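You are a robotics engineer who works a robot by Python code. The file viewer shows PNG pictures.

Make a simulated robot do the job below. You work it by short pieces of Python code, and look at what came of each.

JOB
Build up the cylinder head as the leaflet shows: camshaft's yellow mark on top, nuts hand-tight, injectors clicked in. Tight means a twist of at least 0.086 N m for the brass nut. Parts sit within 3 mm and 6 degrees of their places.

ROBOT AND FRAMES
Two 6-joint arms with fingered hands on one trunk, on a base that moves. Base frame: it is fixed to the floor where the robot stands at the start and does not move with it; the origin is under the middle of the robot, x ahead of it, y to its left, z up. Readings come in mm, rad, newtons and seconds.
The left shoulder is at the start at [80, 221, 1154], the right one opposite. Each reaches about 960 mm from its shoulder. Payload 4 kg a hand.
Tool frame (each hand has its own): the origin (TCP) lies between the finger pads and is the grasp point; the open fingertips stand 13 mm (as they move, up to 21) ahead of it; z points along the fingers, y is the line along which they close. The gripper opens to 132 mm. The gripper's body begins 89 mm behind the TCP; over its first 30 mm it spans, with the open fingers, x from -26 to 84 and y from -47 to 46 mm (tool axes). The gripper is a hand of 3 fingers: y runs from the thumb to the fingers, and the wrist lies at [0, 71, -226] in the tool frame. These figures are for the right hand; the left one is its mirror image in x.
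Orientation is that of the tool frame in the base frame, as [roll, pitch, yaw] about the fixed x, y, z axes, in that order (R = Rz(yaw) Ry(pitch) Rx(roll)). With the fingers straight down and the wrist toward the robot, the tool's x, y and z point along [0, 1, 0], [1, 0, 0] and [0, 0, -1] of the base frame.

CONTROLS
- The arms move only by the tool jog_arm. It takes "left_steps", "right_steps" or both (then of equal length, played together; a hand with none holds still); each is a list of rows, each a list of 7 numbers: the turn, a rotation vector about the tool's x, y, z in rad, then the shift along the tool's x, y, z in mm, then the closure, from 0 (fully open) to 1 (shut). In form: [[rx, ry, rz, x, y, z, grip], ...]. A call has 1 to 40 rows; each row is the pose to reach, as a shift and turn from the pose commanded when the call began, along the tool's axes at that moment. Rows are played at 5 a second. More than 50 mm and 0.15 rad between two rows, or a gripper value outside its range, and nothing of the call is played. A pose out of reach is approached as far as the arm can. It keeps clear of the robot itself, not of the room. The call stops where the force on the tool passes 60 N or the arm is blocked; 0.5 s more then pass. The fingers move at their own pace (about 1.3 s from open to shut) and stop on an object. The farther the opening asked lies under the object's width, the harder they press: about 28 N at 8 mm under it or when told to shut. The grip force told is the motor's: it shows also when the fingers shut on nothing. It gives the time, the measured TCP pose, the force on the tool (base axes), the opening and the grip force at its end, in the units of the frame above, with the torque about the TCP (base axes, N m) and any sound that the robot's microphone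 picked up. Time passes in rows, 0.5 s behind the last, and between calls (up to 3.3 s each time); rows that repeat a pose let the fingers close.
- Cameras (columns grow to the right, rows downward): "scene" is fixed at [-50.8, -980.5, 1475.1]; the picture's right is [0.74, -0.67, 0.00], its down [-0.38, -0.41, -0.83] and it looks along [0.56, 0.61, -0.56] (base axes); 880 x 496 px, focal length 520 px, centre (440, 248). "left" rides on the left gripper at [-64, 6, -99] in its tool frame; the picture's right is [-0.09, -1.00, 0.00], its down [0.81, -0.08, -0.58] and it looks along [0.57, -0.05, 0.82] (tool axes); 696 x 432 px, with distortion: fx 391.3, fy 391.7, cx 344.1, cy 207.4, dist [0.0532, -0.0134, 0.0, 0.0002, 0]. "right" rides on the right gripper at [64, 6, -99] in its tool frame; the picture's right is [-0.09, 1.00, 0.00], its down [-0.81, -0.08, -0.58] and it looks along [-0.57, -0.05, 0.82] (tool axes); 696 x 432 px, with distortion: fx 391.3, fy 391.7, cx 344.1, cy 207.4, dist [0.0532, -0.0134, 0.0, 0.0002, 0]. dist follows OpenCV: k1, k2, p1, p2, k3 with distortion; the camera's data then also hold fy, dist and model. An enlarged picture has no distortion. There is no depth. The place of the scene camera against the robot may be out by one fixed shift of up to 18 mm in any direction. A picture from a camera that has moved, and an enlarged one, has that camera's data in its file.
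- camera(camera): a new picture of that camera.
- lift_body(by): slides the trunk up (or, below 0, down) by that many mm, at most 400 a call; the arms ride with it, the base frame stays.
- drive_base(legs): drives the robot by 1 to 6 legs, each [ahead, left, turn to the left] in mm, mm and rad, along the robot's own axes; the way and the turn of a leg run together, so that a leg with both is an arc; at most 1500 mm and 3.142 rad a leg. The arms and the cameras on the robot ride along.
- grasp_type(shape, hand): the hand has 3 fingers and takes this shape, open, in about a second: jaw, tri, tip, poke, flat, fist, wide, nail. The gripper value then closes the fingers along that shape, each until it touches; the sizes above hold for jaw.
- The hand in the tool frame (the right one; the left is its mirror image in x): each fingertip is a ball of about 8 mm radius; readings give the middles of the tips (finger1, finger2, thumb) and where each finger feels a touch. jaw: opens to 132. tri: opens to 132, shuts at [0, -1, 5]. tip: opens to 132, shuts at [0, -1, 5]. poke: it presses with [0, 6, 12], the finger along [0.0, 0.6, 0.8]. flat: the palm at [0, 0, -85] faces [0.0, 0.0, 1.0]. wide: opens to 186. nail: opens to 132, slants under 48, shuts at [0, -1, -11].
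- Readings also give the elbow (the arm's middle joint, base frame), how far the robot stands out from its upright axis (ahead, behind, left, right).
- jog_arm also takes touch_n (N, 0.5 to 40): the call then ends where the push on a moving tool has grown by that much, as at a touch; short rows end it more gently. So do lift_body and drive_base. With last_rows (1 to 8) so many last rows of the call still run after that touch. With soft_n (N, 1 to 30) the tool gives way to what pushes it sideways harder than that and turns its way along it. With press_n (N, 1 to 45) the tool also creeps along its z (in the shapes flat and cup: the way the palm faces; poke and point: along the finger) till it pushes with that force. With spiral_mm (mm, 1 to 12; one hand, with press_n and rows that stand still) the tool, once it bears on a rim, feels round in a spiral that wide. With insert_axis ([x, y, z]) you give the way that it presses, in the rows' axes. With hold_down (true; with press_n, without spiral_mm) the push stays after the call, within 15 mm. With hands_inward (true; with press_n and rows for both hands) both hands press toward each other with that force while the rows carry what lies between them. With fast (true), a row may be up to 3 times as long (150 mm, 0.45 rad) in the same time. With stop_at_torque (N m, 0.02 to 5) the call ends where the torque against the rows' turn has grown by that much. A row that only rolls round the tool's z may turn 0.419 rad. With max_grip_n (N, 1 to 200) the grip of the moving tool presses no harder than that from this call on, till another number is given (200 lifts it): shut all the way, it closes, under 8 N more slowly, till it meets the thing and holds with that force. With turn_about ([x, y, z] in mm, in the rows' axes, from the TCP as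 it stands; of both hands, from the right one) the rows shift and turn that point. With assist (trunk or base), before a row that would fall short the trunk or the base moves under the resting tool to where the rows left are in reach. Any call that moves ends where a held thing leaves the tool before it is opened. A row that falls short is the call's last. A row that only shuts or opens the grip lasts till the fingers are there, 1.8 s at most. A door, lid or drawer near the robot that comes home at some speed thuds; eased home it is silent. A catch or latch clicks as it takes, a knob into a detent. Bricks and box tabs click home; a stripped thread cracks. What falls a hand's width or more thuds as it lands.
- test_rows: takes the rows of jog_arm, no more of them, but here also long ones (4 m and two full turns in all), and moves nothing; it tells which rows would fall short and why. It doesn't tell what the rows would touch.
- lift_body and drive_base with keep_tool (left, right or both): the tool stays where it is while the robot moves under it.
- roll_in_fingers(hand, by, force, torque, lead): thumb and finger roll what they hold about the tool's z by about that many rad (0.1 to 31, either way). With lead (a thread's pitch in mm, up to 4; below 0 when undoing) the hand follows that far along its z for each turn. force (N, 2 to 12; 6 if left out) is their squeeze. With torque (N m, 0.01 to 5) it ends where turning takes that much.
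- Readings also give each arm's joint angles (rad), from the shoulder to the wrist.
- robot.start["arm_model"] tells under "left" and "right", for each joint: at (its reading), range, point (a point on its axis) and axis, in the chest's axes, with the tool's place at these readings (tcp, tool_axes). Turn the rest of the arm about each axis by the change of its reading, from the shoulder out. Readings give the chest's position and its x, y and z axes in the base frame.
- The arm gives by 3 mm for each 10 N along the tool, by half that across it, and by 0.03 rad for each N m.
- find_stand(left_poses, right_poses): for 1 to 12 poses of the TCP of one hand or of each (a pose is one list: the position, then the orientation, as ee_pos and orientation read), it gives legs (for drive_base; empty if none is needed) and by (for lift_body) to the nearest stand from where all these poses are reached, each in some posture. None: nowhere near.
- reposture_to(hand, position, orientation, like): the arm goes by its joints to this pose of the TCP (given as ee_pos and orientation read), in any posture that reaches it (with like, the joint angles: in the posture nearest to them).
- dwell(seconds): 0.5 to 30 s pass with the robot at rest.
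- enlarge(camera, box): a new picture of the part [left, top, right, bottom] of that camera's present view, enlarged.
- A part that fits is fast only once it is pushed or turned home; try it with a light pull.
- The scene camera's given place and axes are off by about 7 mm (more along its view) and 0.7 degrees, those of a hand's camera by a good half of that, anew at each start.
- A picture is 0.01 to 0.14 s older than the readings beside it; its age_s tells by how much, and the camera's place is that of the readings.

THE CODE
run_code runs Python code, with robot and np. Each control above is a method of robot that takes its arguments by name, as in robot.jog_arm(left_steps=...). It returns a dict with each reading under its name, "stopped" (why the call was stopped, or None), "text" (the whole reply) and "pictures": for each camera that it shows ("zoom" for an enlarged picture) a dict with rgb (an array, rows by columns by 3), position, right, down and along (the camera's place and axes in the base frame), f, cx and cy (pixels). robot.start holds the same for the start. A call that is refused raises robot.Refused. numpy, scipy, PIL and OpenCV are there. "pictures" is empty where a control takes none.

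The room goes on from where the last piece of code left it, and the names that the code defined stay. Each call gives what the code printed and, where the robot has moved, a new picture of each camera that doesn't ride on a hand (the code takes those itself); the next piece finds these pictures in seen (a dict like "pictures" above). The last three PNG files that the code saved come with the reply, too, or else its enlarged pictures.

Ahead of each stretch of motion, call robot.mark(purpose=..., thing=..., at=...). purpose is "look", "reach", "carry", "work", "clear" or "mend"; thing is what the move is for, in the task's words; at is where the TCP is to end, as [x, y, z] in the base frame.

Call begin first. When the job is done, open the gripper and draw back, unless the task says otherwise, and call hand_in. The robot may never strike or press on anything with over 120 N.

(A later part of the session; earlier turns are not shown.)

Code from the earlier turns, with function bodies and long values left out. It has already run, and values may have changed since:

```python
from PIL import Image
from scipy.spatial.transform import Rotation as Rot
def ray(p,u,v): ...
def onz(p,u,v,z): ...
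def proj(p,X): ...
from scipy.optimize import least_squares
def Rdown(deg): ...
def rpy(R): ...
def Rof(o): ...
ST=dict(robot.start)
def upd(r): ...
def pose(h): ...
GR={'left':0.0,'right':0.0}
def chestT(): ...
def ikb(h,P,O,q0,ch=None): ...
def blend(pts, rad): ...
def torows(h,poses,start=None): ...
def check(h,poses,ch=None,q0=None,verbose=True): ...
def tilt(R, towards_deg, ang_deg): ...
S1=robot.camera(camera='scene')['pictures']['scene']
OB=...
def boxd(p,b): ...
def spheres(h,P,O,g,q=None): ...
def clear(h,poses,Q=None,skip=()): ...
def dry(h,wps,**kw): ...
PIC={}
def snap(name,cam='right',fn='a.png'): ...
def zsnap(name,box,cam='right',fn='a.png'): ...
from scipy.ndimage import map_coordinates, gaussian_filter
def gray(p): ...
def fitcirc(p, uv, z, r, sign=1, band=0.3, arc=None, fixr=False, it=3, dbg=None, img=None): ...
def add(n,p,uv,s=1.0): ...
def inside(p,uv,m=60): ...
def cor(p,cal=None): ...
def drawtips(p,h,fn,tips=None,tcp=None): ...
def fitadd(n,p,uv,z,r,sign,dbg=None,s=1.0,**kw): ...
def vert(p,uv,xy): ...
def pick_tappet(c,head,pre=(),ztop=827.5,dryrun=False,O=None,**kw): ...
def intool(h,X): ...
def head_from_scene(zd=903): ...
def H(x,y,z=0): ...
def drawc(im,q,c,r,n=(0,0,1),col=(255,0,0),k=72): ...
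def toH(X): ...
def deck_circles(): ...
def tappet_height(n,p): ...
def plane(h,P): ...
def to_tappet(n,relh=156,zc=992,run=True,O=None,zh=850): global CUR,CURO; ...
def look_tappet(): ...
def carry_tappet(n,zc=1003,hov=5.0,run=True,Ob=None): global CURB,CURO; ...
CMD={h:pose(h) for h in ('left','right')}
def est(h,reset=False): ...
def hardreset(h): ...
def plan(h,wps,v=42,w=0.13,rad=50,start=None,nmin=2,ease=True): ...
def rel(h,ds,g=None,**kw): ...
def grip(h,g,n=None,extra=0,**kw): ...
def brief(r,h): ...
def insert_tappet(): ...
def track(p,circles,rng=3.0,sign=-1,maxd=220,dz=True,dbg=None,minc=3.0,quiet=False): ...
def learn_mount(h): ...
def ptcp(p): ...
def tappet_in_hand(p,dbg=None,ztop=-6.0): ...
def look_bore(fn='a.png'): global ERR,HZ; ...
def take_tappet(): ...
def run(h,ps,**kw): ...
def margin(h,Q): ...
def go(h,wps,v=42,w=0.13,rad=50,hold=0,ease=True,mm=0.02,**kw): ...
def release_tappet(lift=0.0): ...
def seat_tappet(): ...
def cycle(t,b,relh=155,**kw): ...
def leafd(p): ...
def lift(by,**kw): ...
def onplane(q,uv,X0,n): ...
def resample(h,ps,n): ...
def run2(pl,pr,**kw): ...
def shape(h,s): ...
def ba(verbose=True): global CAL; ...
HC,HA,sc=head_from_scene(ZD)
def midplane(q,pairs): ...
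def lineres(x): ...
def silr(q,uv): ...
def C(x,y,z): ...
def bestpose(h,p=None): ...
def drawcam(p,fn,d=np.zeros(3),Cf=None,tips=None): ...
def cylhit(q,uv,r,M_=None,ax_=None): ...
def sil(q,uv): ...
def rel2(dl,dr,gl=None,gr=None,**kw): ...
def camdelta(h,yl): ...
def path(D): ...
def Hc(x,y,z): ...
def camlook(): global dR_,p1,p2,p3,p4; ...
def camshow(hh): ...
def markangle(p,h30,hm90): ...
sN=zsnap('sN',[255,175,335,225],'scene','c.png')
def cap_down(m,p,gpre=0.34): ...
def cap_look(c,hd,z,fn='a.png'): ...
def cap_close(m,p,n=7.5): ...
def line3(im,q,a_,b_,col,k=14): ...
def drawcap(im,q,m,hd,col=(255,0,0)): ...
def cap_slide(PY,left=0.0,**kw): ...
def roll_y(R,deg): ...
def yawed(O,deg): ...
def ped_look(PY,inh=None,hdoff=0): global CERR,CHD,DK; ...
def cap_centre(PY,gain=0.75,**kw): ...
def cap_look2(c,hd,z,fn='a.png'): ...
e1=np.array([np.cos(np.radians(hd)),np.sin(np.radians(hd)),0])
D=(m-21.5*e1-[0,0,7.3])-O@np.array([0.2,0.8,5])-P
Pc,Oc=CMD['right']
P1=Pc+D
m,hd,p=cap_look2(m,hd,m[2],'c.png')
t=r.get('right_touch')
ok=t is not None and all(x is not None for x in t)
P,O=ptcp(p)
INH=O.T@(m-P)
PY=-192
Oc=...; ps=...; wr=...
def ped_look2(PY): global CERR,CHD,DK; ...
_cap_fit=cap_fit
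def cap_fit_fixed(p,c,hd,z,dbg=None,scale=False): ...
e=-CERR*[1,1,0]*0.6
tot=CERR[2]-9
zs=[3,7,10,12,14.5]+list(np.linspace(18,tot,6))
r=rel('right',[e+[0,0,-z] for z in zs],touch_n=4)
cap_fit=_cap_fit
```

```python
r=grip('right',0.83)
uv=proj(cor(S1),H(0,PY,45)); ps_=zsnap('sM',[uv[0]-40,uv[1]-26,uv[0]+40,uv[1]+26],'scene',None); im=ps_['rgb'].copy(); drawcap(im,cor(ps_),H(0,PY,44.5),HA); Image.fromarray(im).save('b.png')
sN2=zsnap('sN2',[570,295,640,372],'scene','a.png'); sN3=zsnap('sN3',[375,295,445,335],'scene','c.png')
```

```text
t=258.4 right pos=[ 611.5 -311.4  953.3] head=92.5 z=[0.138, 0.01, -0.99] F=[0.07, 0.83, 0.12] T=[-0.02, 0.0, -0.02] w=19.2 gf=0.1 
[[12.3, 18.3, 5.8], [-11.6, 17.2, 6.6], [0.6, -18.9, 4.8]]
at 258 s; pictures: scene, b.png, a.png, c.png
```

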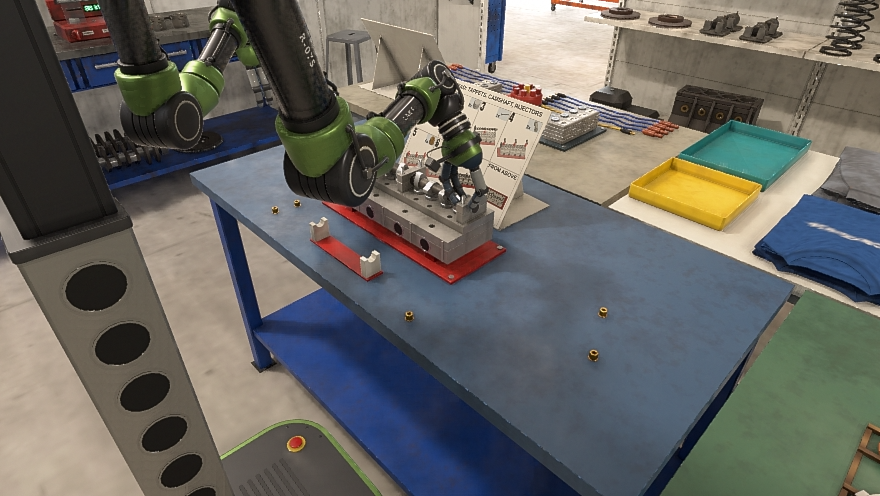

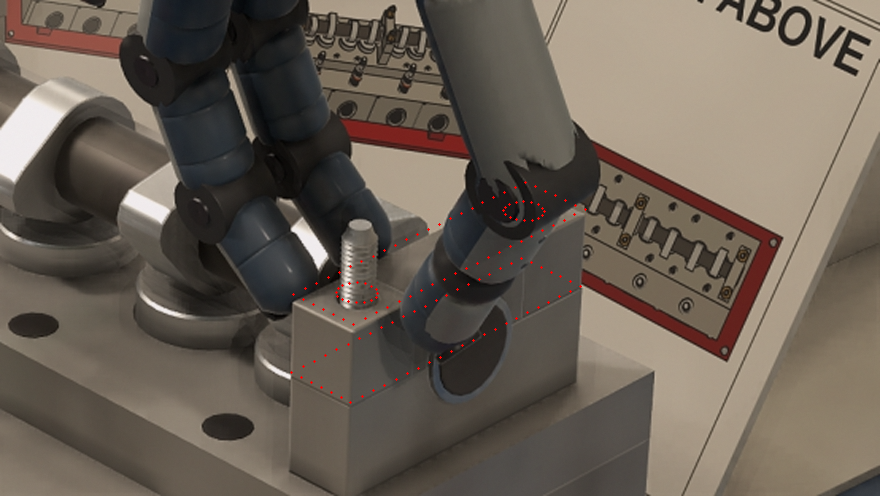

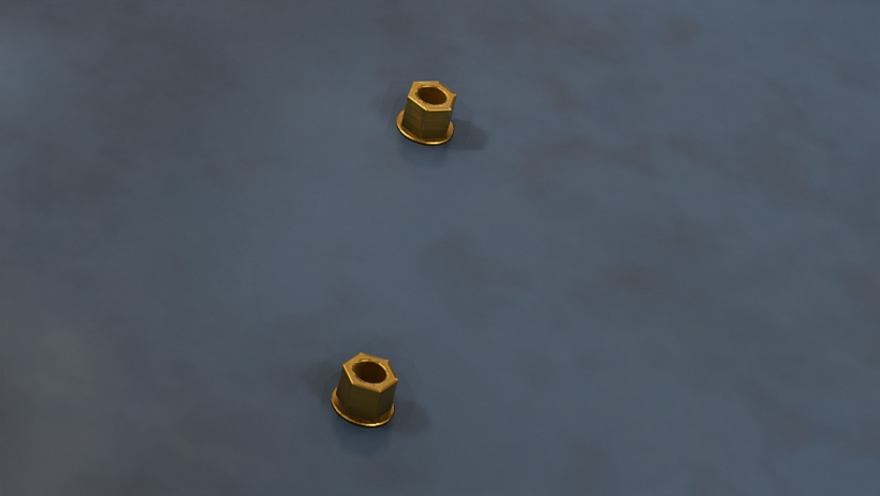

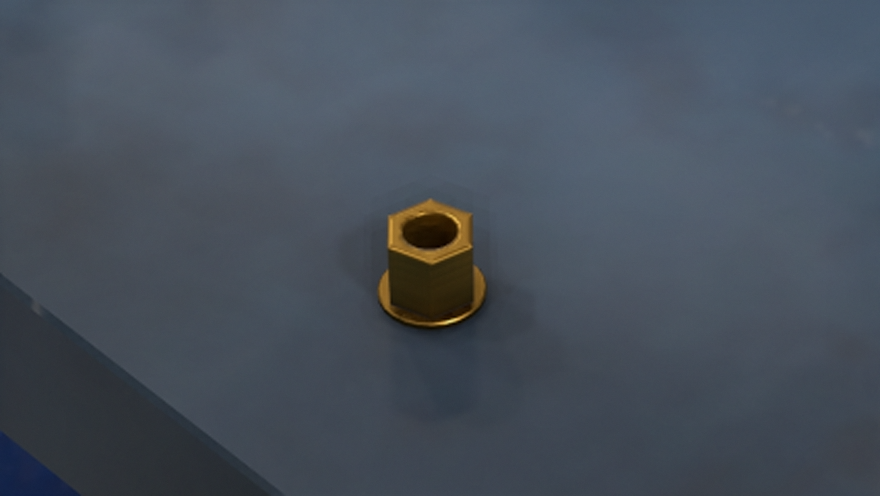

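```python
NUT={}
def hexfit(p,cs,z):
    X=np.array([onz(cor(p),*c_,z) for c_ in cs]); m=X.mean(0); d=X-m; ang=np.arctan2(d[:,1],d[:,0]); a6=np.degrees(np.angle(np.exp(6j*ang).sum())/6)
    return m,(a6+30)%60,np.linalg.norm(d,axis=1).mean()
for n,p,cs in (('n1',sN3,[(430,199),(472,214),(473,248),(432,265),(389,250),(389,216)]),('n2',sN2,[(414,82),(438,81),(456,95),(448,110),(423,111),(406,96)]),('n3',sN2,[(361,353),(386,360),(398,379),(381,392),(355,385),(343,365)]),
  ('n4',sN,[(596,112),(619,119),(616,133),(589,137),(567,129),(572,116)]),('n6',sN,[(459,250),(485,255),(486,269),(459,275),(433,270),(434,256)]),('n5',sN,[(229,314),(257,315),(270,327),(251,338),(222,337),(210,325)])):
    m,fl,rc=hexfit(p,cs,814); NUT[n]=(m,fl); print(n,m,'flat normal',round(fl,1),'corner r',round(rc,2))
print('nut bottom',vert(sN3,(432,293),NUT['n1'][0]))
# pitch from an earlier close view of a bare stud
pp=PIC['s_i2']; q=cor(pp); g=pp['rgb'].astype(float).mean(2); zs=np.arange(28,55,0.02)
prof=np.mean([[map_coordinates(g,proj(q,H(-27+dx,-192+dy,z))[::-1,None],order=1)[0] for z in zs] for dx,dy in ((-3,-2),(-2,-3),(-1,-3.8))],0)
prof-=gaussian_filter(prof,80); ff=np.linspace(0.3,1.5,600); amp=[abs((prof*np.exp(2j*np.pi*f*zs)).sum()) for f in ff]; print('pitch',1/ff[np.argmax(amp)])
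```

```text
n1 [ 399.16 -384.75  814.  ] flat normal 21.4 corner r 7.56
n2 [ 687.6  -623.82  814.  ] flat normal 48.4 corner r 7.57
n3 [ 577.45 -678.42  814.  ] flat normal 27.6 corner r 7.25
n4 [521.22 195.55 814.  ] flat normal 16.2 corner r 7.73
n6 [455.17 149.87 814.  ] flat normal 26.0 corner r 7.46
n5 [396.35 156.89 814.  ] flat normal 50.0 corner r 7.28
nut bottom [ 399.02 -384.64  801.5 ]
pitch 1.297379250595625
at 258 s; pictures: none, as the robot has not moved
```

```python
OB['cam']=([600,-325,900],[660,100,953])
NT=np.array([0.3,3.0,1.0])   # nut top centre in the tool frame when gripped
def nut_heading(h,n,want):
    fl=NUT[n][1]; return want+((fl-want+30)%60-30)
def nut_look(h,c,z=814,fn='a.png',box=None):
    P,O=pose(h); q0=cor(snap('tmp',h,None)); uv=proj(q0,[c[0],c[1],z])
    p=zsnap('tmp',[uv[0]-70,uv[1]-55,uv[0]+70,uv[1]+45] if box is None else box,h,None); q=cor(p); dbg=p['rgb'].copy()
    X=np.array([c[0],c[1],z]); rgb=p['rgb'].astype(float); g=gaussian_filter(rgb[...,0]*0.6+rgb[...,1]*0.4,1.0)
    # coarse: bright ring round a dark hole
    best=None; th=np.linspace(0,2*np.pi,20,endpoint=False); E=np.c_[np.cos(th),np.sin(th),0*th]
    J=np.array([proj(q,X+[1,0,0])-proj(q,X),proj(q,X+[0,1,0])-proj(q,X)]).T; u0=proj(q,X)
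    yel=gaussian_filter(rgb[...,0]-rgb[...,2],1.0)
    for a_ in np.arange(-5,5.1,0.4):
        for b_ in np.arange(-5,5.1,0.4):
            s_=lambda im,r:map_coordinates(im,(u0[:,None]+J@(np.array([[a_],[b_]])+r*E[:,:2].T))[::-1],order=1,mode='nearest')
            v=np.mean(np.minimum(s_(yel,5.5),np.median(s_(yel,5.5))))-np.mean(s_(yel,3.2))*0.8
            if best is None or v>best[0]: best=(v,a_,b_)
    cc,rr,px,e=fitcirc(q,proj(q,X+[best[1],best[2],0]),z,4.3,-1,dbg=dbg,img=g); Image.fromarray(dbg).save(fn)
    P,O=ptcp(p); print('nut',cc,'r',round(rr,2),round(e,2),'in tool',O.T@(cc-P)); return cc,p
n='n3'; hd=nut_heading('right',n,100); c=NUT[n][0]; O1=Rdown(hd); Ph=c-O1@NT+[0,0,25]; P0,O0=CMD['right']
wr=[((P0[0],P0[1],995),None,0.8),((600,-420,985),Rdown(100),0.77),(Ph+[0,10,45],O1,0.75),(Ph,O1,0.75)]
ps,Q=dry('right',wr,rad=35); print(hd,margin('right',Q))
robot.mark(purpose='reach',thing='brass nut',at=(Ph-[0,0,25]).round().tolist())
go('right',wr,rad=35); cc,p=nut_look('right',c)
```

```text
right rows 13 ikerr 0.0 qmin [-0.45  0.12  1.16 -0.74 -1.9  -1.78] qmax [ 0.38  0.23  1.66 -0.68 -1.22 -1.3 ] low elbow [ 241. -448. 1154.]
{'table': (27, 'fing', 12), 'head': (53, 'fing', 0), 'ped3': (-1, 'thumb', 0), 'cam': (3, 'fing', 0)}
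87.61997262361285 [1.42 1.27 0.9  2.13 0.1  1.22]
t=262.2 right pos=[ 577.5 -679.   841.7] head=87.5 z=[-0.001, 0.002, -1.0] F=[0.0, 0.3, 0.3] T=[-0.01, 0.0, -0.01] w=32.1 gf=0.1 
nut [ 578.1  -678.21  814.  ] r 4.27 0.03 in tool [-1.04  0.9  27.81]
at 262 s; pictures: scene, a.png
```

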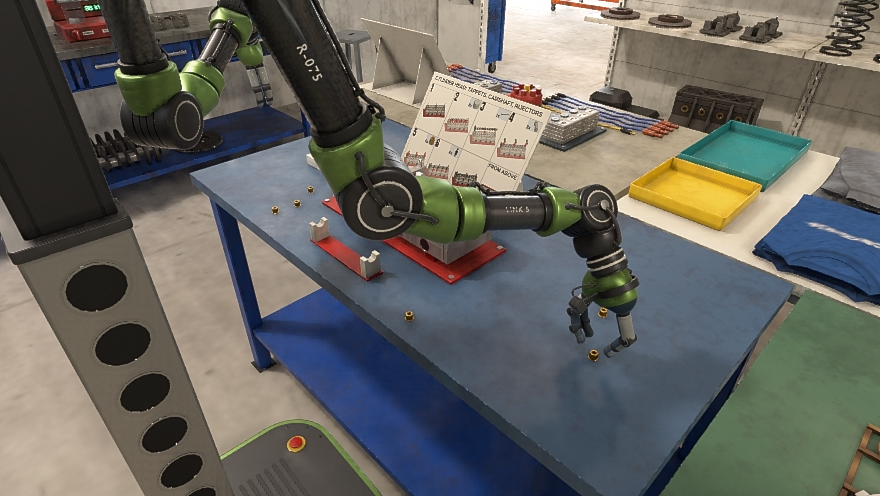

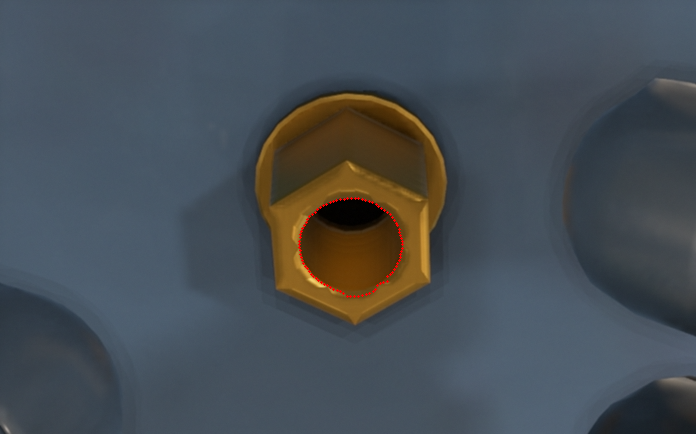

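```python
def nut_down(h,cc,p,gpre=0.82):
    P,O=ptcp(p); D=cc-O@NT-P; Pc,Oc=CMD[h]; D=D*[0.85,0.85,1]
    go(h,[(Pc+D*[1,1,0.4],Oc,0.78),(Pc+D+[0,0,0.5],Oc,gpre)],v=9,rad=8)
nut_down('right',cc,p); print(ST['right_fingertips']); cc,p=nut_look('right',cc); snap('n1',fn='b.png')
```

```text
t=263.6 right pos=[ 578.6 -682.3  813.7] head=87.5 z=[-0.001, 0.002, -1.0] F=[0.6, 0.5, 2.8] T=[0.0, 0.0, -0.02] w=25.4 gf=0.1 
    {'right_touch': [None, None, [0.3, -22.3, 14.6]]}
[[12.8, 19.1, 5.2], [-12.2, 19.5, 5.0], [0.5, -21.5, 4.0]]
nut [ 578.15 -677.9   814.  ] r 4.28 0.07 in tool [1.2 4.7 0.1]
at 264 s; pictures: scene, a.png, b.png
```

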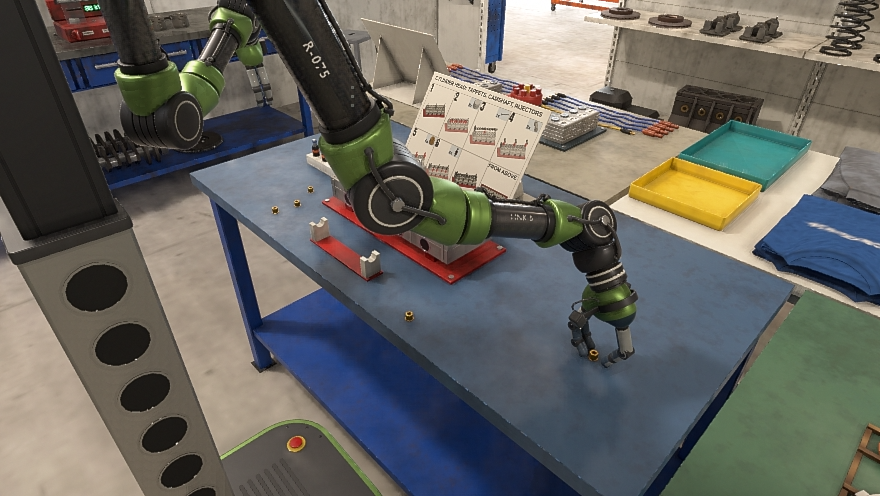

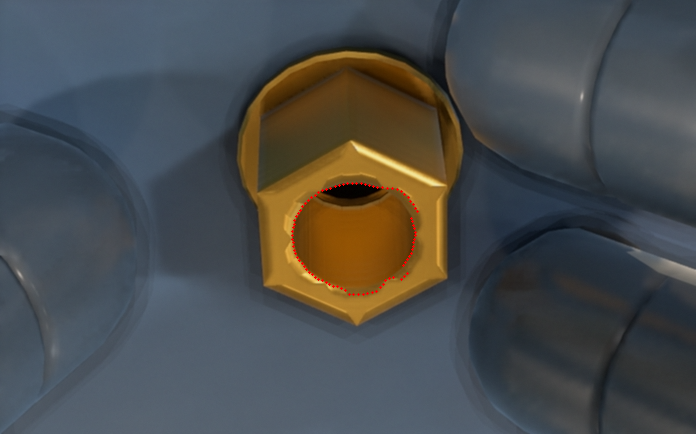

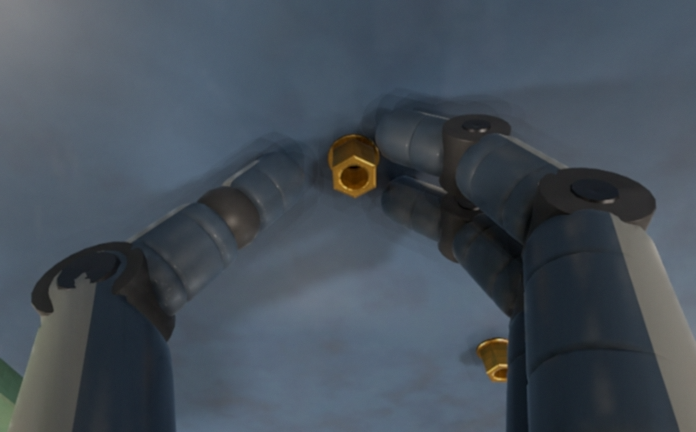

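```python
P,O=ptcp(p); D=(cc-O@NT-P)*[0.8,0.8,0]+[0,0,1.2]
r=rel('right',[D]*3,g=[0.82,0.82,1.0],max_grip_n=5); print(ST['right_fingertips'])
cc,p=nut_look('right',cc); snap('n1',fn='b.png')
```

```text
t=265.6 right pos=[ 577.6 -680.9  813.7] head=87.5 z=[-0.001, 0.002, -1.0] F=[-0.04, -0.59, 2.32] T=[0.05, 0.02, -0.03] w=4.1 gf=4.7 
    {'right_touch': [[5.9, 6.0, 7.3], [-5.8, 7.8, 6.0], [0.5, -1.7, 3.5]]}
[[11.7, 8.9, 4.9], [-12.1, 10.3, 5.1], [0.2, -9.3, 3.6]]
nut [ 579.78 -677.41  814.  ] r 4.64 0.15 in tool [-1.67  4.91  1.94]
at 266 s; pictures: scene, a.png, b.png
```

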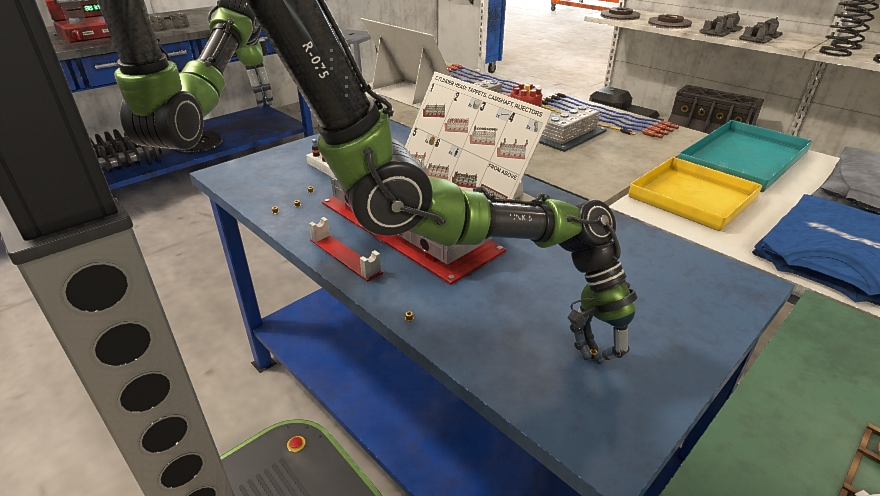

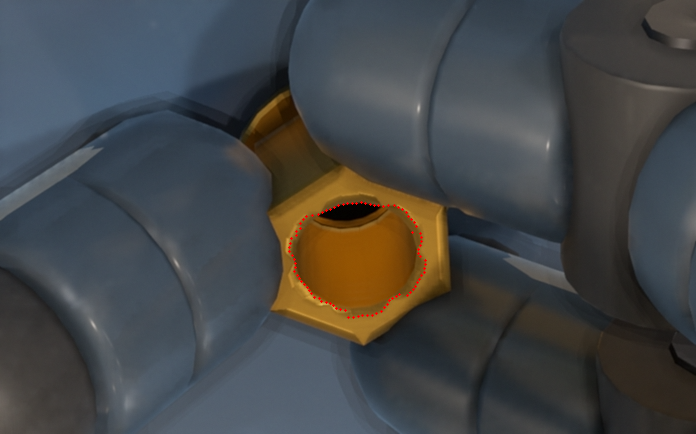

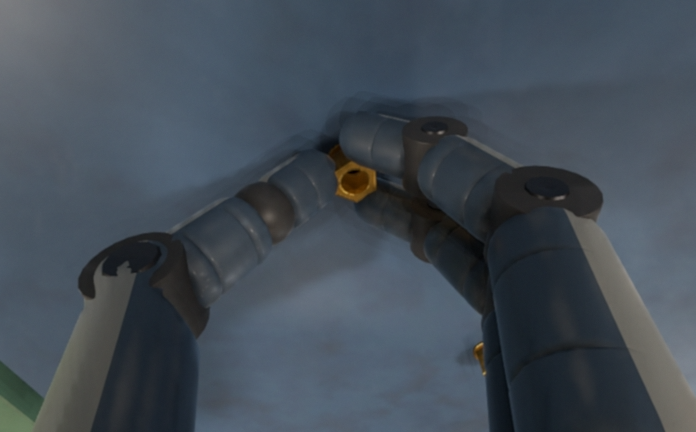

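```python
SX,SY=-27,-192
NIH=np.array([-0.5,4.3,1.0]); O1=Rdown(172); Pb=H(SX,SY,61+9+13.5)-O1@NIH; P0,O0=CMD['right']
wr=[(P0+[0,0,40],None,None),((590,-560,930),Rdown(115),None),((605,-380,1003),Rdown(155),None),((Pb[0],Pb[1],1005),O1,None),(Pb,O1,None)]
ps,Q=dry('right',wr,rad=35); print(margin('right',Q))
robot.mark(purpose='carry',thing='brass nut onto its stud',at=(Pb-[0,0,12]).round().tolist())
go('right',wr,rad=35); print(ST['right_fingertips'])
p=zsnap('n2',[250,60,470,240],fn='a.png')
uv=proj(cor(S1),H(SX,SY,68)); ps_=zsnap('sM',[uv[0]-25,uv[1]-16,uv[0]+25,uv[1]+16],'scene','b.png'); snap('n2f',fn='c.png')
```

```text
right rows 15 ikerr 0.0 qmin [-0.36  0.02  1.13 -0.71 -1.35 -2.65] qmax [ 0.38  0.24  1.85 -0.33 -1.2  -1.69] low elbow [ 207. -444. 1148.]
{'table': (20, 'fing', 0), 'ped3': (7, 'fing', 14), 'cam': (21, 'fing', 14)}
[1.49 1.17 0.71 2.15 0.66 0.36]
t=269.6 right pos=[ 611.1 -309.3  989. ] head=171.8 z=[-0.001, 0.001, -1.0] F=[-0.2, 0.3, -1.0] T=[0.01, -0.01, -0.04] w=3.1 gf=5.2 
    {'right_touch': [[6.3, 4.9, 4.4], [-6.1, 7.9, 5.3], [-0.3, -2.1, 4.0]]}
[[11.7, 8.4, 4.6], [-12.1, 10.3, 5.1], [0.2, -9.3, 3.6]]
at 270 s; pictures: scene, a.png, b.png, c.png
```

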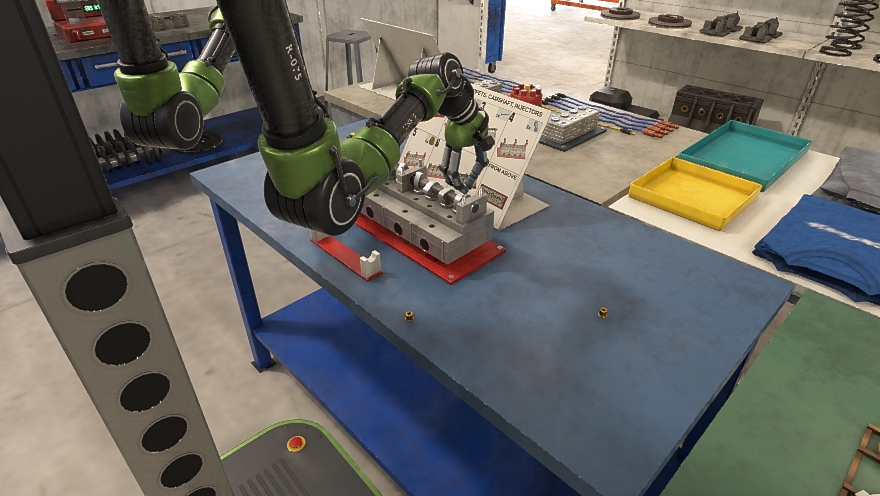

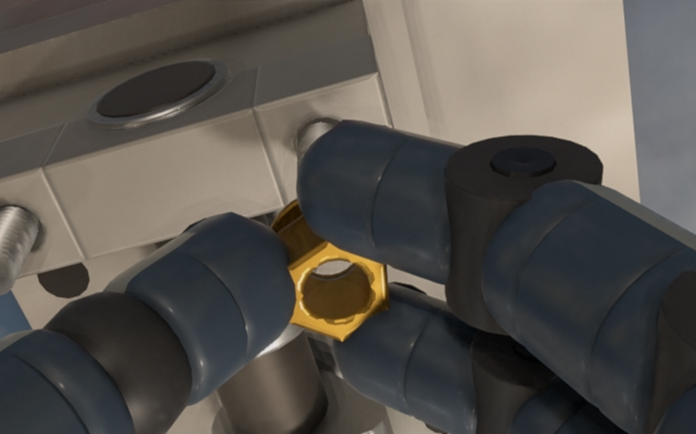

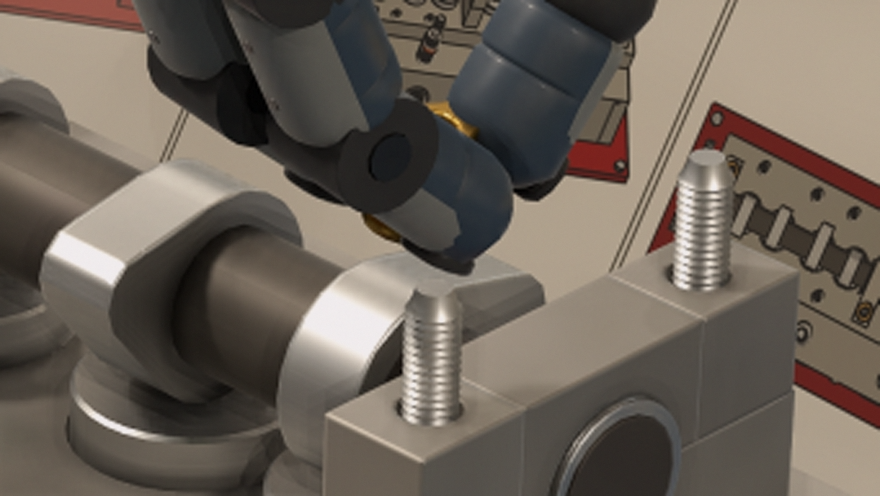

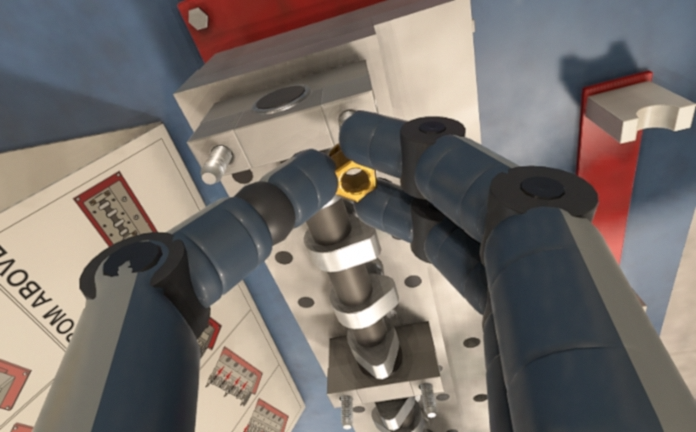

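```python
def nut_pose(p,corners,flange,bothole=(),ztop=1.0,fn='a.png'):
    q=cor(p); P,O=ptcp(p); cam=np.array(q['position'])
    C0=np.array([onz(q,*c_,P[2]-ztop) for c_ in corners]); m0=P+O@np.array([0,4,ztop]); a0=np.arctan2(*(C0-m0)[:,[1,0]].T); base=np.angle(np.exp(6j*a0).sum())/6; ks=np.round((a0-base)/(np.pi/3))
    def geo(x):
        R=Rot.from_rotvec([x[3],x[4],0]).as_matrix(); return x[:3],R
    def f(x):
        m,R=geo(x); n=R[:,2]; res=[]
        for k,c_ in zip(ks,corners):
            a_=x[5]+k*np.pi/3; res+=list((proj(q,m+R@[7.5*np.cos(a_),7.5*np.sin(a_),-0.2])-c_)*120/q['f']/0.12)
        for uv in flange: res.append((np.linalg.norm(onplane(q,uv,m-n*13.3,n)-(m-n*13.3))-8.55)/0.1)
        for uv in bothole: res.append((np.linalg.norm(onplane(q,uv,m-n*13.5,n)-(m-n*13.5))-4.27)/0.2)
        res.append((m[2]-(P[2]-ztop))/1.0); res+=[x[3]/0.15,x[4]/0.15]
        return res
    s=least_squares(f,[*m0,0,0,base]); m,R=geo(s.x); n=R[:,2]
    im=p['rgb'].copy(); drawc(im,q,m,4.27,n,k=24); drawc(im,q,m-n*13.3,8.55,n,col=(0,255,0),k=36); drawc(im,q,m-n*13.5,4.27,n,col=(0,255,255),k=24); Image.fromarray(im).save(fn)
    print('top in tool',O.T@(m-P),'bottom in tool',O.T@(m-n*14-P),'axis',n,'tilt',round(np.degrees(np.arccos(n[2])),1),'res',np.abs(s.fun).max().round(1))
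    return O.T@(m-P),O.T@n
NTOP,NAX=nut_pose(PIC['n2'],[(327,242),(386,264),(386,310),(343,340),(290,321),(288,267)],[(272,224),(282,209),(296,200)],[(332,275)])
def stud_look(h,SX,SY,fn='b.png'):
    global SERR,DK
    p=zsnap('tmp',[150,40,470,240],h,None); p2=zsnap('tmp2',[230,220,500,390],h,None); dbg=p['rgb'].copy()
    DK=track([p,p2],deck_circles(),maxd=300,rng=3,dbg=dbg)
    if DK is None: DK=np.zeros(3)
    P,O=ptcp(p); bot=P+O@(NTOP-14*NAX); SERR=bot-H(SX,SY,61)-DK; print('nut bottom rel. stud tip',SERR); q=cor(p)
    for s in (1,-1): drawc(dbg,q,H(27*s,SY,44)+DK,4.5,col=(0,255,0),k=14); drawc(dbg,q,H(27*s,SY,61)+DK,2.6,col=(0,255,0),k=10)
    drawc(dbg,q,bot,8.5,O@NAX,k=24); Image.fromarray(dbg).save(fn)
stud_look('right',SX,SY)
```

```text
top in tool [-2.58  4.75  3.92] bottom in tool [-3.12  3.81 17.88] axis [-0.07 -0.03  1.  ] tilt 4.4 res 5.5
track [ 0.12 -1.    0.52] inliers 115 / 133
nut bottom rel. stud tip [0.03 4.26 6.45]
at 270 s; pictures: a.png, b.png
```

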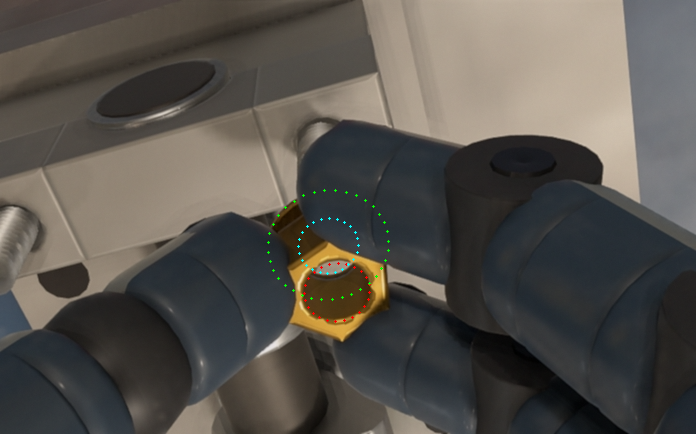

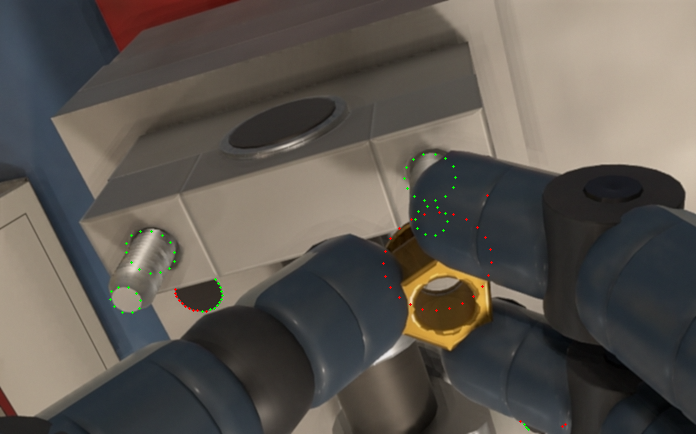

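```python
def nut_pose(p,corners,flange,bothole=(),xtool=-0.3,fn='a.png'):
    q=cor(p); P,O=ptcp(p); ztop=1.0
    C0=np.array([onz(q,*c_,P[2]-ztop) for c_ in corners]); m0=P+O@np.array([0,4,ztop]); a0=np.arctan2(*(C0-m0)[:,[1,0]].T); base=np.angle(np.exp(6j*a0).sum())/6; ks=np.round((a0-base)/(np.pi/3))
    def geo(x):
        R=Rot.from_rotvec([x[3],x[4],0]).as_matrix(); return x[:3],R
    def f(x):
        m,R=geo(x); n=R[:,2]; res=[]
        for k,c_ in zip(ks,corners):
            a_=x[5]+k*np.pi/3; res+=list((proj(q,m+R@[7.4*np.cos(a_),7.4*np.sin(a_),-0.2])-c_)*120/q['f']/0.3)
        for uv in flange: res.append((np.linalg.norm(onplane(q,uv,m-n*13.3,n)-(m-n*13.3))-8.55)/0.15)
        for uv in bothole: res.append((np.linalg.norm(onplane(q,uv,m-n*13.5,n)-(m-n*13.5))-4.27)/0.3)
        res.append(((O.T@(m-4*n-P))[0]-xtool)/0.2); res+=[x[3]/0.15,x[4]/0.15]
        return res
    s=least_squares(f,[*m0,0,0,base],loss='soft_l1'); m,R=geo(s.x); n=R[:,2]
    im=p['rgb'].copy(); drawc(im,q,m,4.27,n,k=24); drawc(im,q,m-n*13.3,8.55,n,col=(0,255,0),k=36); drawc(im,q,m-n*13.5,4.27,n,col=(0,255,255),k=24); Image.fromarray(im).save(fn)
    print('top in tool',O.T@(m-P),'bottom in tool',O.T@(m-n*14-P),'axis',n,'tilt',round(np.degrees(np.arccos(n[2])),1),'res',np.abs(s.fun).max().round(1))
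    return O.T@(m-P),O.T@n
pz=zsnap('n3z',[305,135,405,210],fn='c.png')
def conv(p0,p1,uvs): 
    return [tuple(proj(p1,ray(p0,*uv)[0]+100*ray(p0,*uv)[1])) for uv in uvs]
NTOP,NAX=nut_pose(PIC['n2'],[(327,242),(386,264),(386,310),(343,340),(290,321),(288,267)],[(272,224),(282,209),(296,200)],[(332,275)])
stud_look('right',SX,SY)
```

```text
top in tool [-0.09  4.85  0.04] bottom in tool [-1.11  4.18 13.98] axis [-0.06 -0.07  1.  ] tilt 5.0 res 2.5
track [ 0.12 -1.01  0.53] inliers 115 / 134
nut bottom rel. stud tip [-0.61  2.34 10.33]
at 270 s; pictures: c.png, a.png, b.png
```

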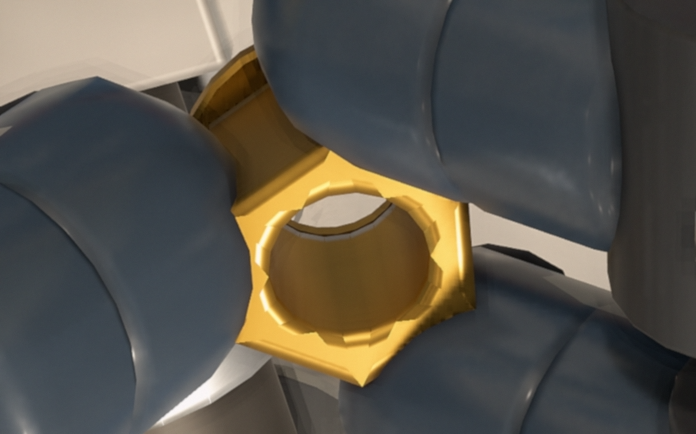

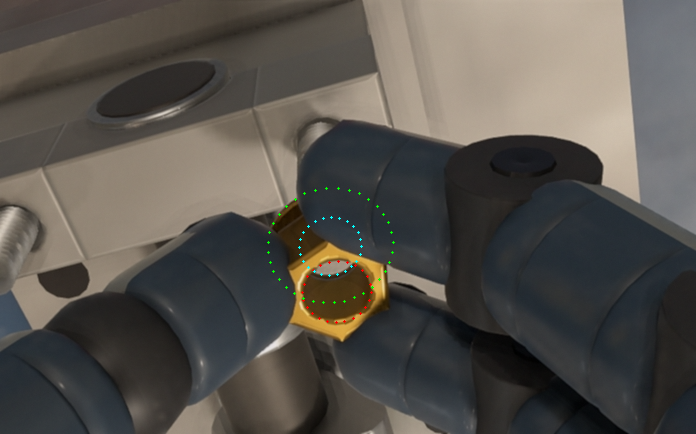

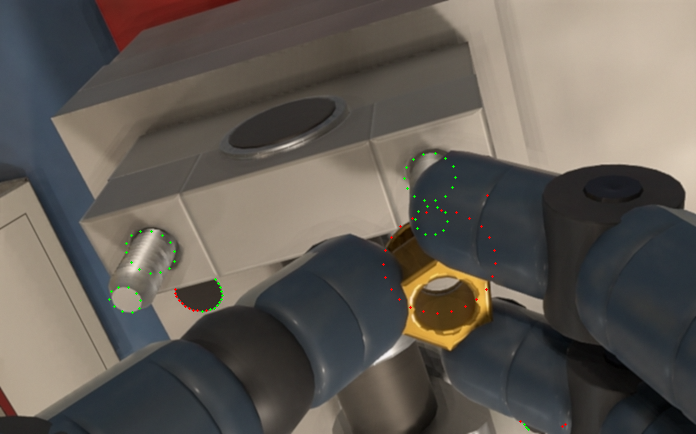

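```python
e=-SERR*[0.75,0.75,0]
r=rel('right',[e*0.6+[0,0,-3],e+[0,0,-7.5]]); stud_look('right',SX,SY)
e=-SERR*[0.8,0.8,0]
zs=np.arange(1,SERR[2]+9,1.5)
r=rel('right',[e+[0,0,-z] for z in zs],touch_n=2.5); stud_look('right',SX,SY)
pz=zsnap('n3z',[305,135,405,210],fn='a.png')
uv=proj(cor(S1),H(SX,SY,62)); ps_=zsnap('sM',[uv[0]-25,uv[1]-16,uv[0]+25,uv[1]+16],'scene','c.png')
```

```text
t=270.4 right pos=[ 612.  -313.1  981.2] head=171.8 z=[-0.001, 0.001, -1.0] F=[0.3, -0.2, 0.2] T=[-0.04, -0.02, 0.03] w=3.1 gf=5.0 
    {'right_touch': [[6.0, 5.3, 5.9], [-6.0, 8.0, 6.0], [0.6, -2.6, 4.0]]}
track [0.7  0.21 0.93] inliers 115 / 123
nut bottom rel. stud tip [ 0.8  -1.8   2.95]
t=272.9 right pos=[ 613.4 -313.2  970.1] head=171.8 z=[-0.001, 0.001, -1.0] F=[-1.1, 1.0, -0.4] T=[-0.02, 0.01, -0.02] w=3.3 gf=4.5 STOP: stopped in row 8 (right hand): the force on the tool changed by as much as was asked; the commanded pose now lies on the row's line, as far along as the tool got
    {'right_touch': [[6.4, 4.7, 6.9], [-5.6, 7.9, 8.2], [0.3, -1.9, 4.2]]}
track [-0.32  0.08  0.88] inliers 122 / 129
nut bottom rel. stud tip [ 0.66 -0.22 -7.39]
at 273 s; pictures: scene, b.png, a.png, c.png
```

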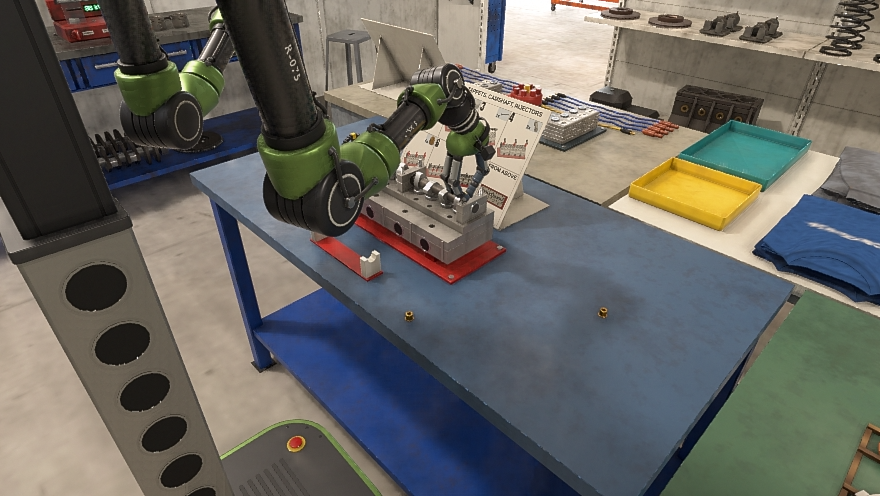

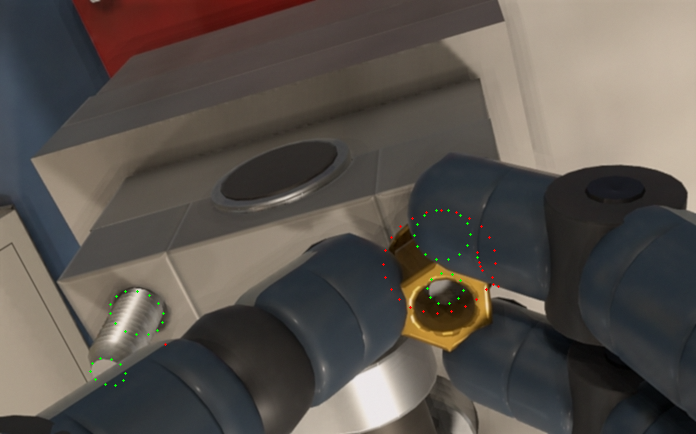

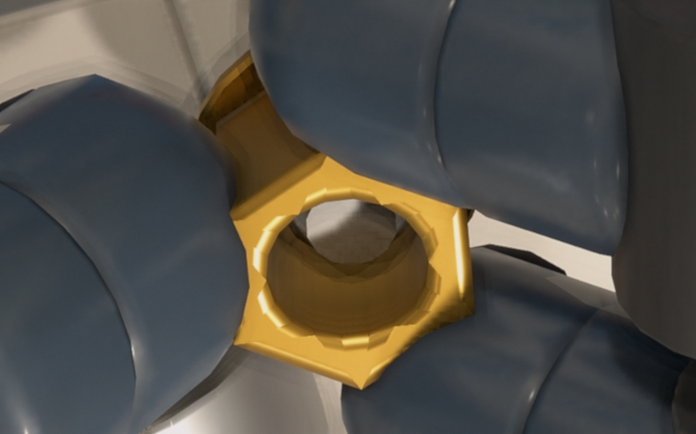

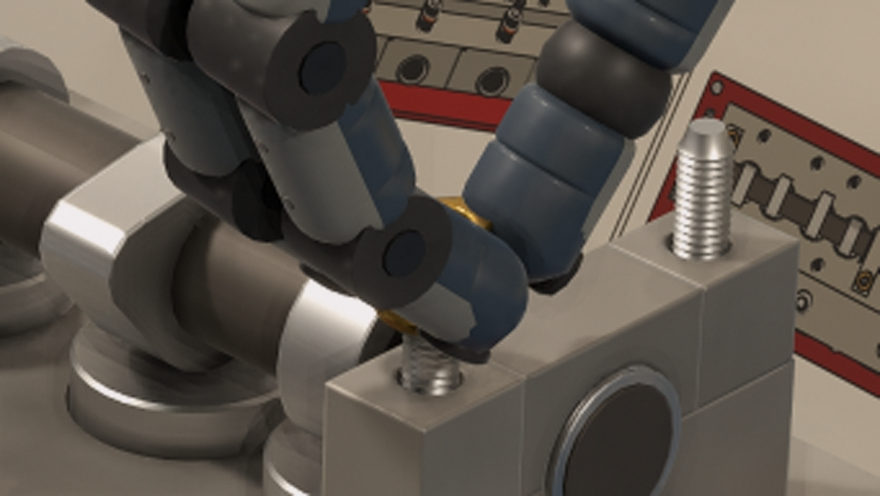

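```python
robot.mark(purpose='work',thing='brass nut',at=[612,-313,962])
r=rel('right',[[-0.4,0.2,-z] for z in (1,2,3,4,5,6,7,8)],touch_n=4); stud_look('right',SX,SY); print(r['text'])
pz=zsnap('n3z',[305,135,405,210],fn='a.png')
```

```text
t=275.1 right pos=[ 612.4 -313.   965.3] head=171.8 z=[-0.004, -0.0, -1.0] F=[-1.4, -0.1, -1.8] T=[-0.04, 0.05, 0.01] w=3.6 gf=5.0 STOP: stopped in row 8 (right hand): the force on the tool changed by as much as was asked; the commanded pose now lies on the row's line, as far along as the tool got
    {'right_touch': [[7.2, 6.9, 11.1], [-7.7, 9.3, 9.1], [-0.5, -1.1, 3.7]]}
track [-0.38 -1.05  1.7 ] inliers 133 / 139
nut bottom rel. stud tip [  0.26   0.04 -12.99]
clock: 275.1
left_ee_pos: [469.1, 280.2, 1052.0]
left_orientation: [-3.044, -0.098, -0.267]
left_ft_force: [0.3, -0.1, 0.8]
left_ft_torque: [0.0, -0.03, -0.04]
left_grip_width: 32.0
left_grip_force: 0.0
left_shape: jaw
left_fingertips: [[-12.1, 24.1, 4.7], [12.7, 24.4, 5.9], [-0.4, -25.2, 3.9]]
left_joint angles: [0.637, -0.068, 0.0, 2.117, -0.401, -1.351, -2.498]
left_elbow: [165.4, 4.0, 1146.8]
right_ee_pos: [612.4, -313.0, 965.3]
right_orientation: [3.138, -0.001, -1.714]
right_ft_force: [-1.4, -0.1, -1.8]
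right_ft_torque: [-0.04, 0.05, 0.01]
right_grip_width: 3.6
right_grip_force: 5.0
right_shape: tip
right_fingertips: [[11.7, 8.4, 4.6], [-12.1, 10.3, 5.1], [0.2, -9.3, 3.6]]
right_touch: [[7.2, 6.9, 11.1], [-7.7, 9.3, 9.1], [-0.5, -1.1, 3.7]]
right_joint angles: [-0.351, 0.073, 0.0, 1.724, -0.339, -1.185, -2.611]
right_elbow: [222.5, -421.6, 1152.6]
right joints allow a turn about the tool's z of: [1.396, -0.175]
trunk travel left (down, up): [-775.0, 65.0]
robot x, y, heading: [78.2, -226.4, 0.012]
stands out: [590.0, 290.0, 567.0, 312.0]
chest position: [82.1, -224.6, 1521.9]
chest axes: [[1.0, 0.0083, -0.0016], [-0.0083, 1.0, -0.0007], [0.0016, 0.0007, 1.0]]
stops so far: 1, the hardest at 98 N
stopped in row 8 (right hand): the force on the tool changed by as much as was asked; the commanded pose now lies on the row's line, as far along as the tool got
at 275 s; pictures: scene, b.png, a.png
```

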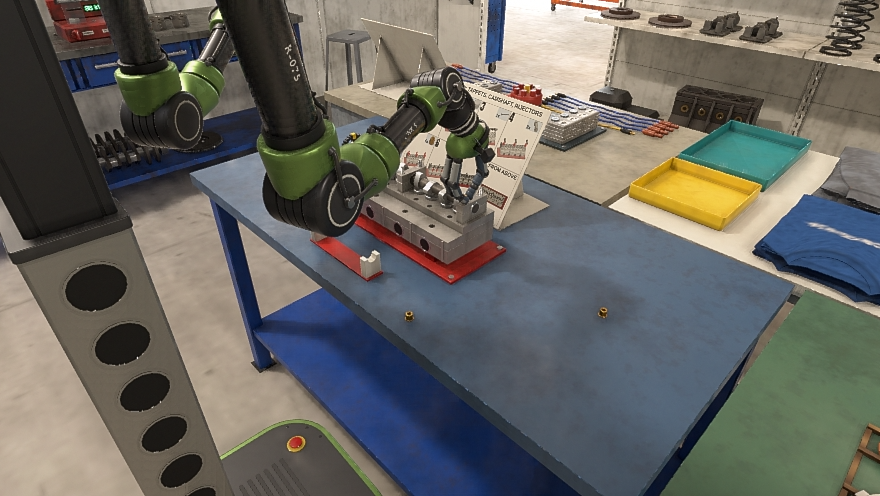

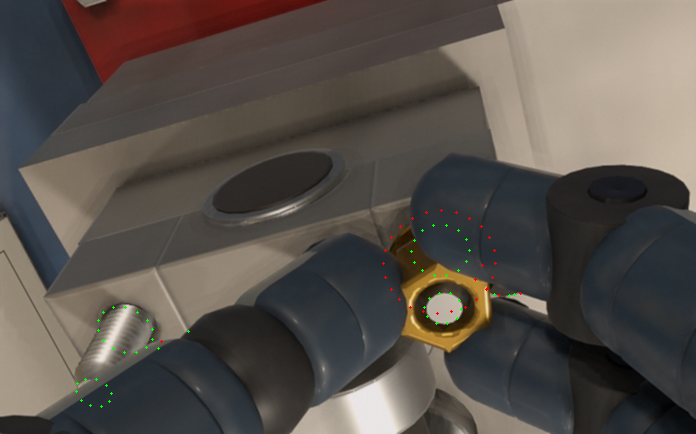

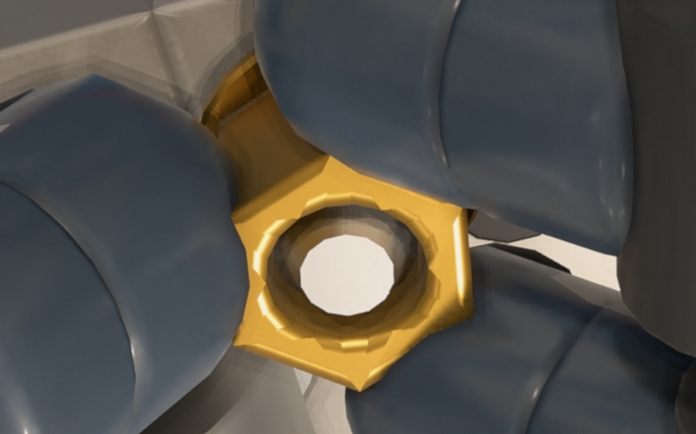

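```python
def roll(h,by,force=6,torque=0.13,lead=1.25):
    kw=dict(hand=h,by=by,force=force)
    if torque: kw['torque']=torque
    if lead: kw['lead']=lead
    r=upd(robot.roll_in_fingers(**kw)); hardreset(h); brief(r,h); print(ST[h+'_fingertips'],ST[h+'_joint angles']); GR[h]=float(np.clip(1-r[h+'_grip_width']/131,0,1)); return r
r=roll('right',2.0); print(r['text'][-600:])
stud_look('right',SX,SY); pz=zsnap('n3z',[305,135,405,210],fn='a.png')
uv=proj(cor(S1),H(SX,SY,62)); ps_=zsnap('sM',[uv[0]-25,uv[1]-16,uv[0]+25,uv[1]+16],'scene','c.png')
```

```text
t=294.4 right pos=[ 608.2 -311.2  964.3] head=157.6 z=[-0.003, -0.006, -1.0] F=[0.25, -0.65, -0.22] T=[-0.03, 0.0, 0.0] w=8.3 gf=0.1 
    {'fingers rolled': 2.007, 'strokes': 3}
[[11.7, 8.4, 4.6], [-12.9, 9.2, 4.6], [0.7, -15.8, 4.5]] [-0.396, 0.093, 0.0, 1.7, -0.499, -1.299, -2.337]
right_ft_torque: [-0.03, 0.0, 0.0]
right_grip_width: 8.3
right_grip_force: 0.1
right_shape: tip
right_fingertips: [[11.7, 8.4, 4.6], [-12.9, 9.2, 4.6], [0.7, -15.8, 4.5]]
right_joint angles: [-0.396, 0.093, 0.0, 1.7, -0.499, -1.299, -2.337]
right_elbow: [226.9, -417.0, 1156.3]
trunk travel left (down, up): [-775.0, 65.0]
robot x, y, heading: [78.2, -226.4, 0.012]
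stands out: [589.0, 290.0, 567.0, 314.0]
chest position: [82.3, -224.6, 1522.0]
chest axes: [[1.0, 0.0082, -0.0017], [-0.0082, 1.0, -0.0006], [0.0017, 0.0007, 1.0]]
stops so far: 1, the hardest at 98 N
fingers rolled: 2.007
strokes: 3
track [0.69 0.47 0.04] inliers 69 / 76
nut bottom rel. stud tip [ -3.83   2.23 -13.53]
at 294 s; pictures: scene, b.png, a.png, c.png
```

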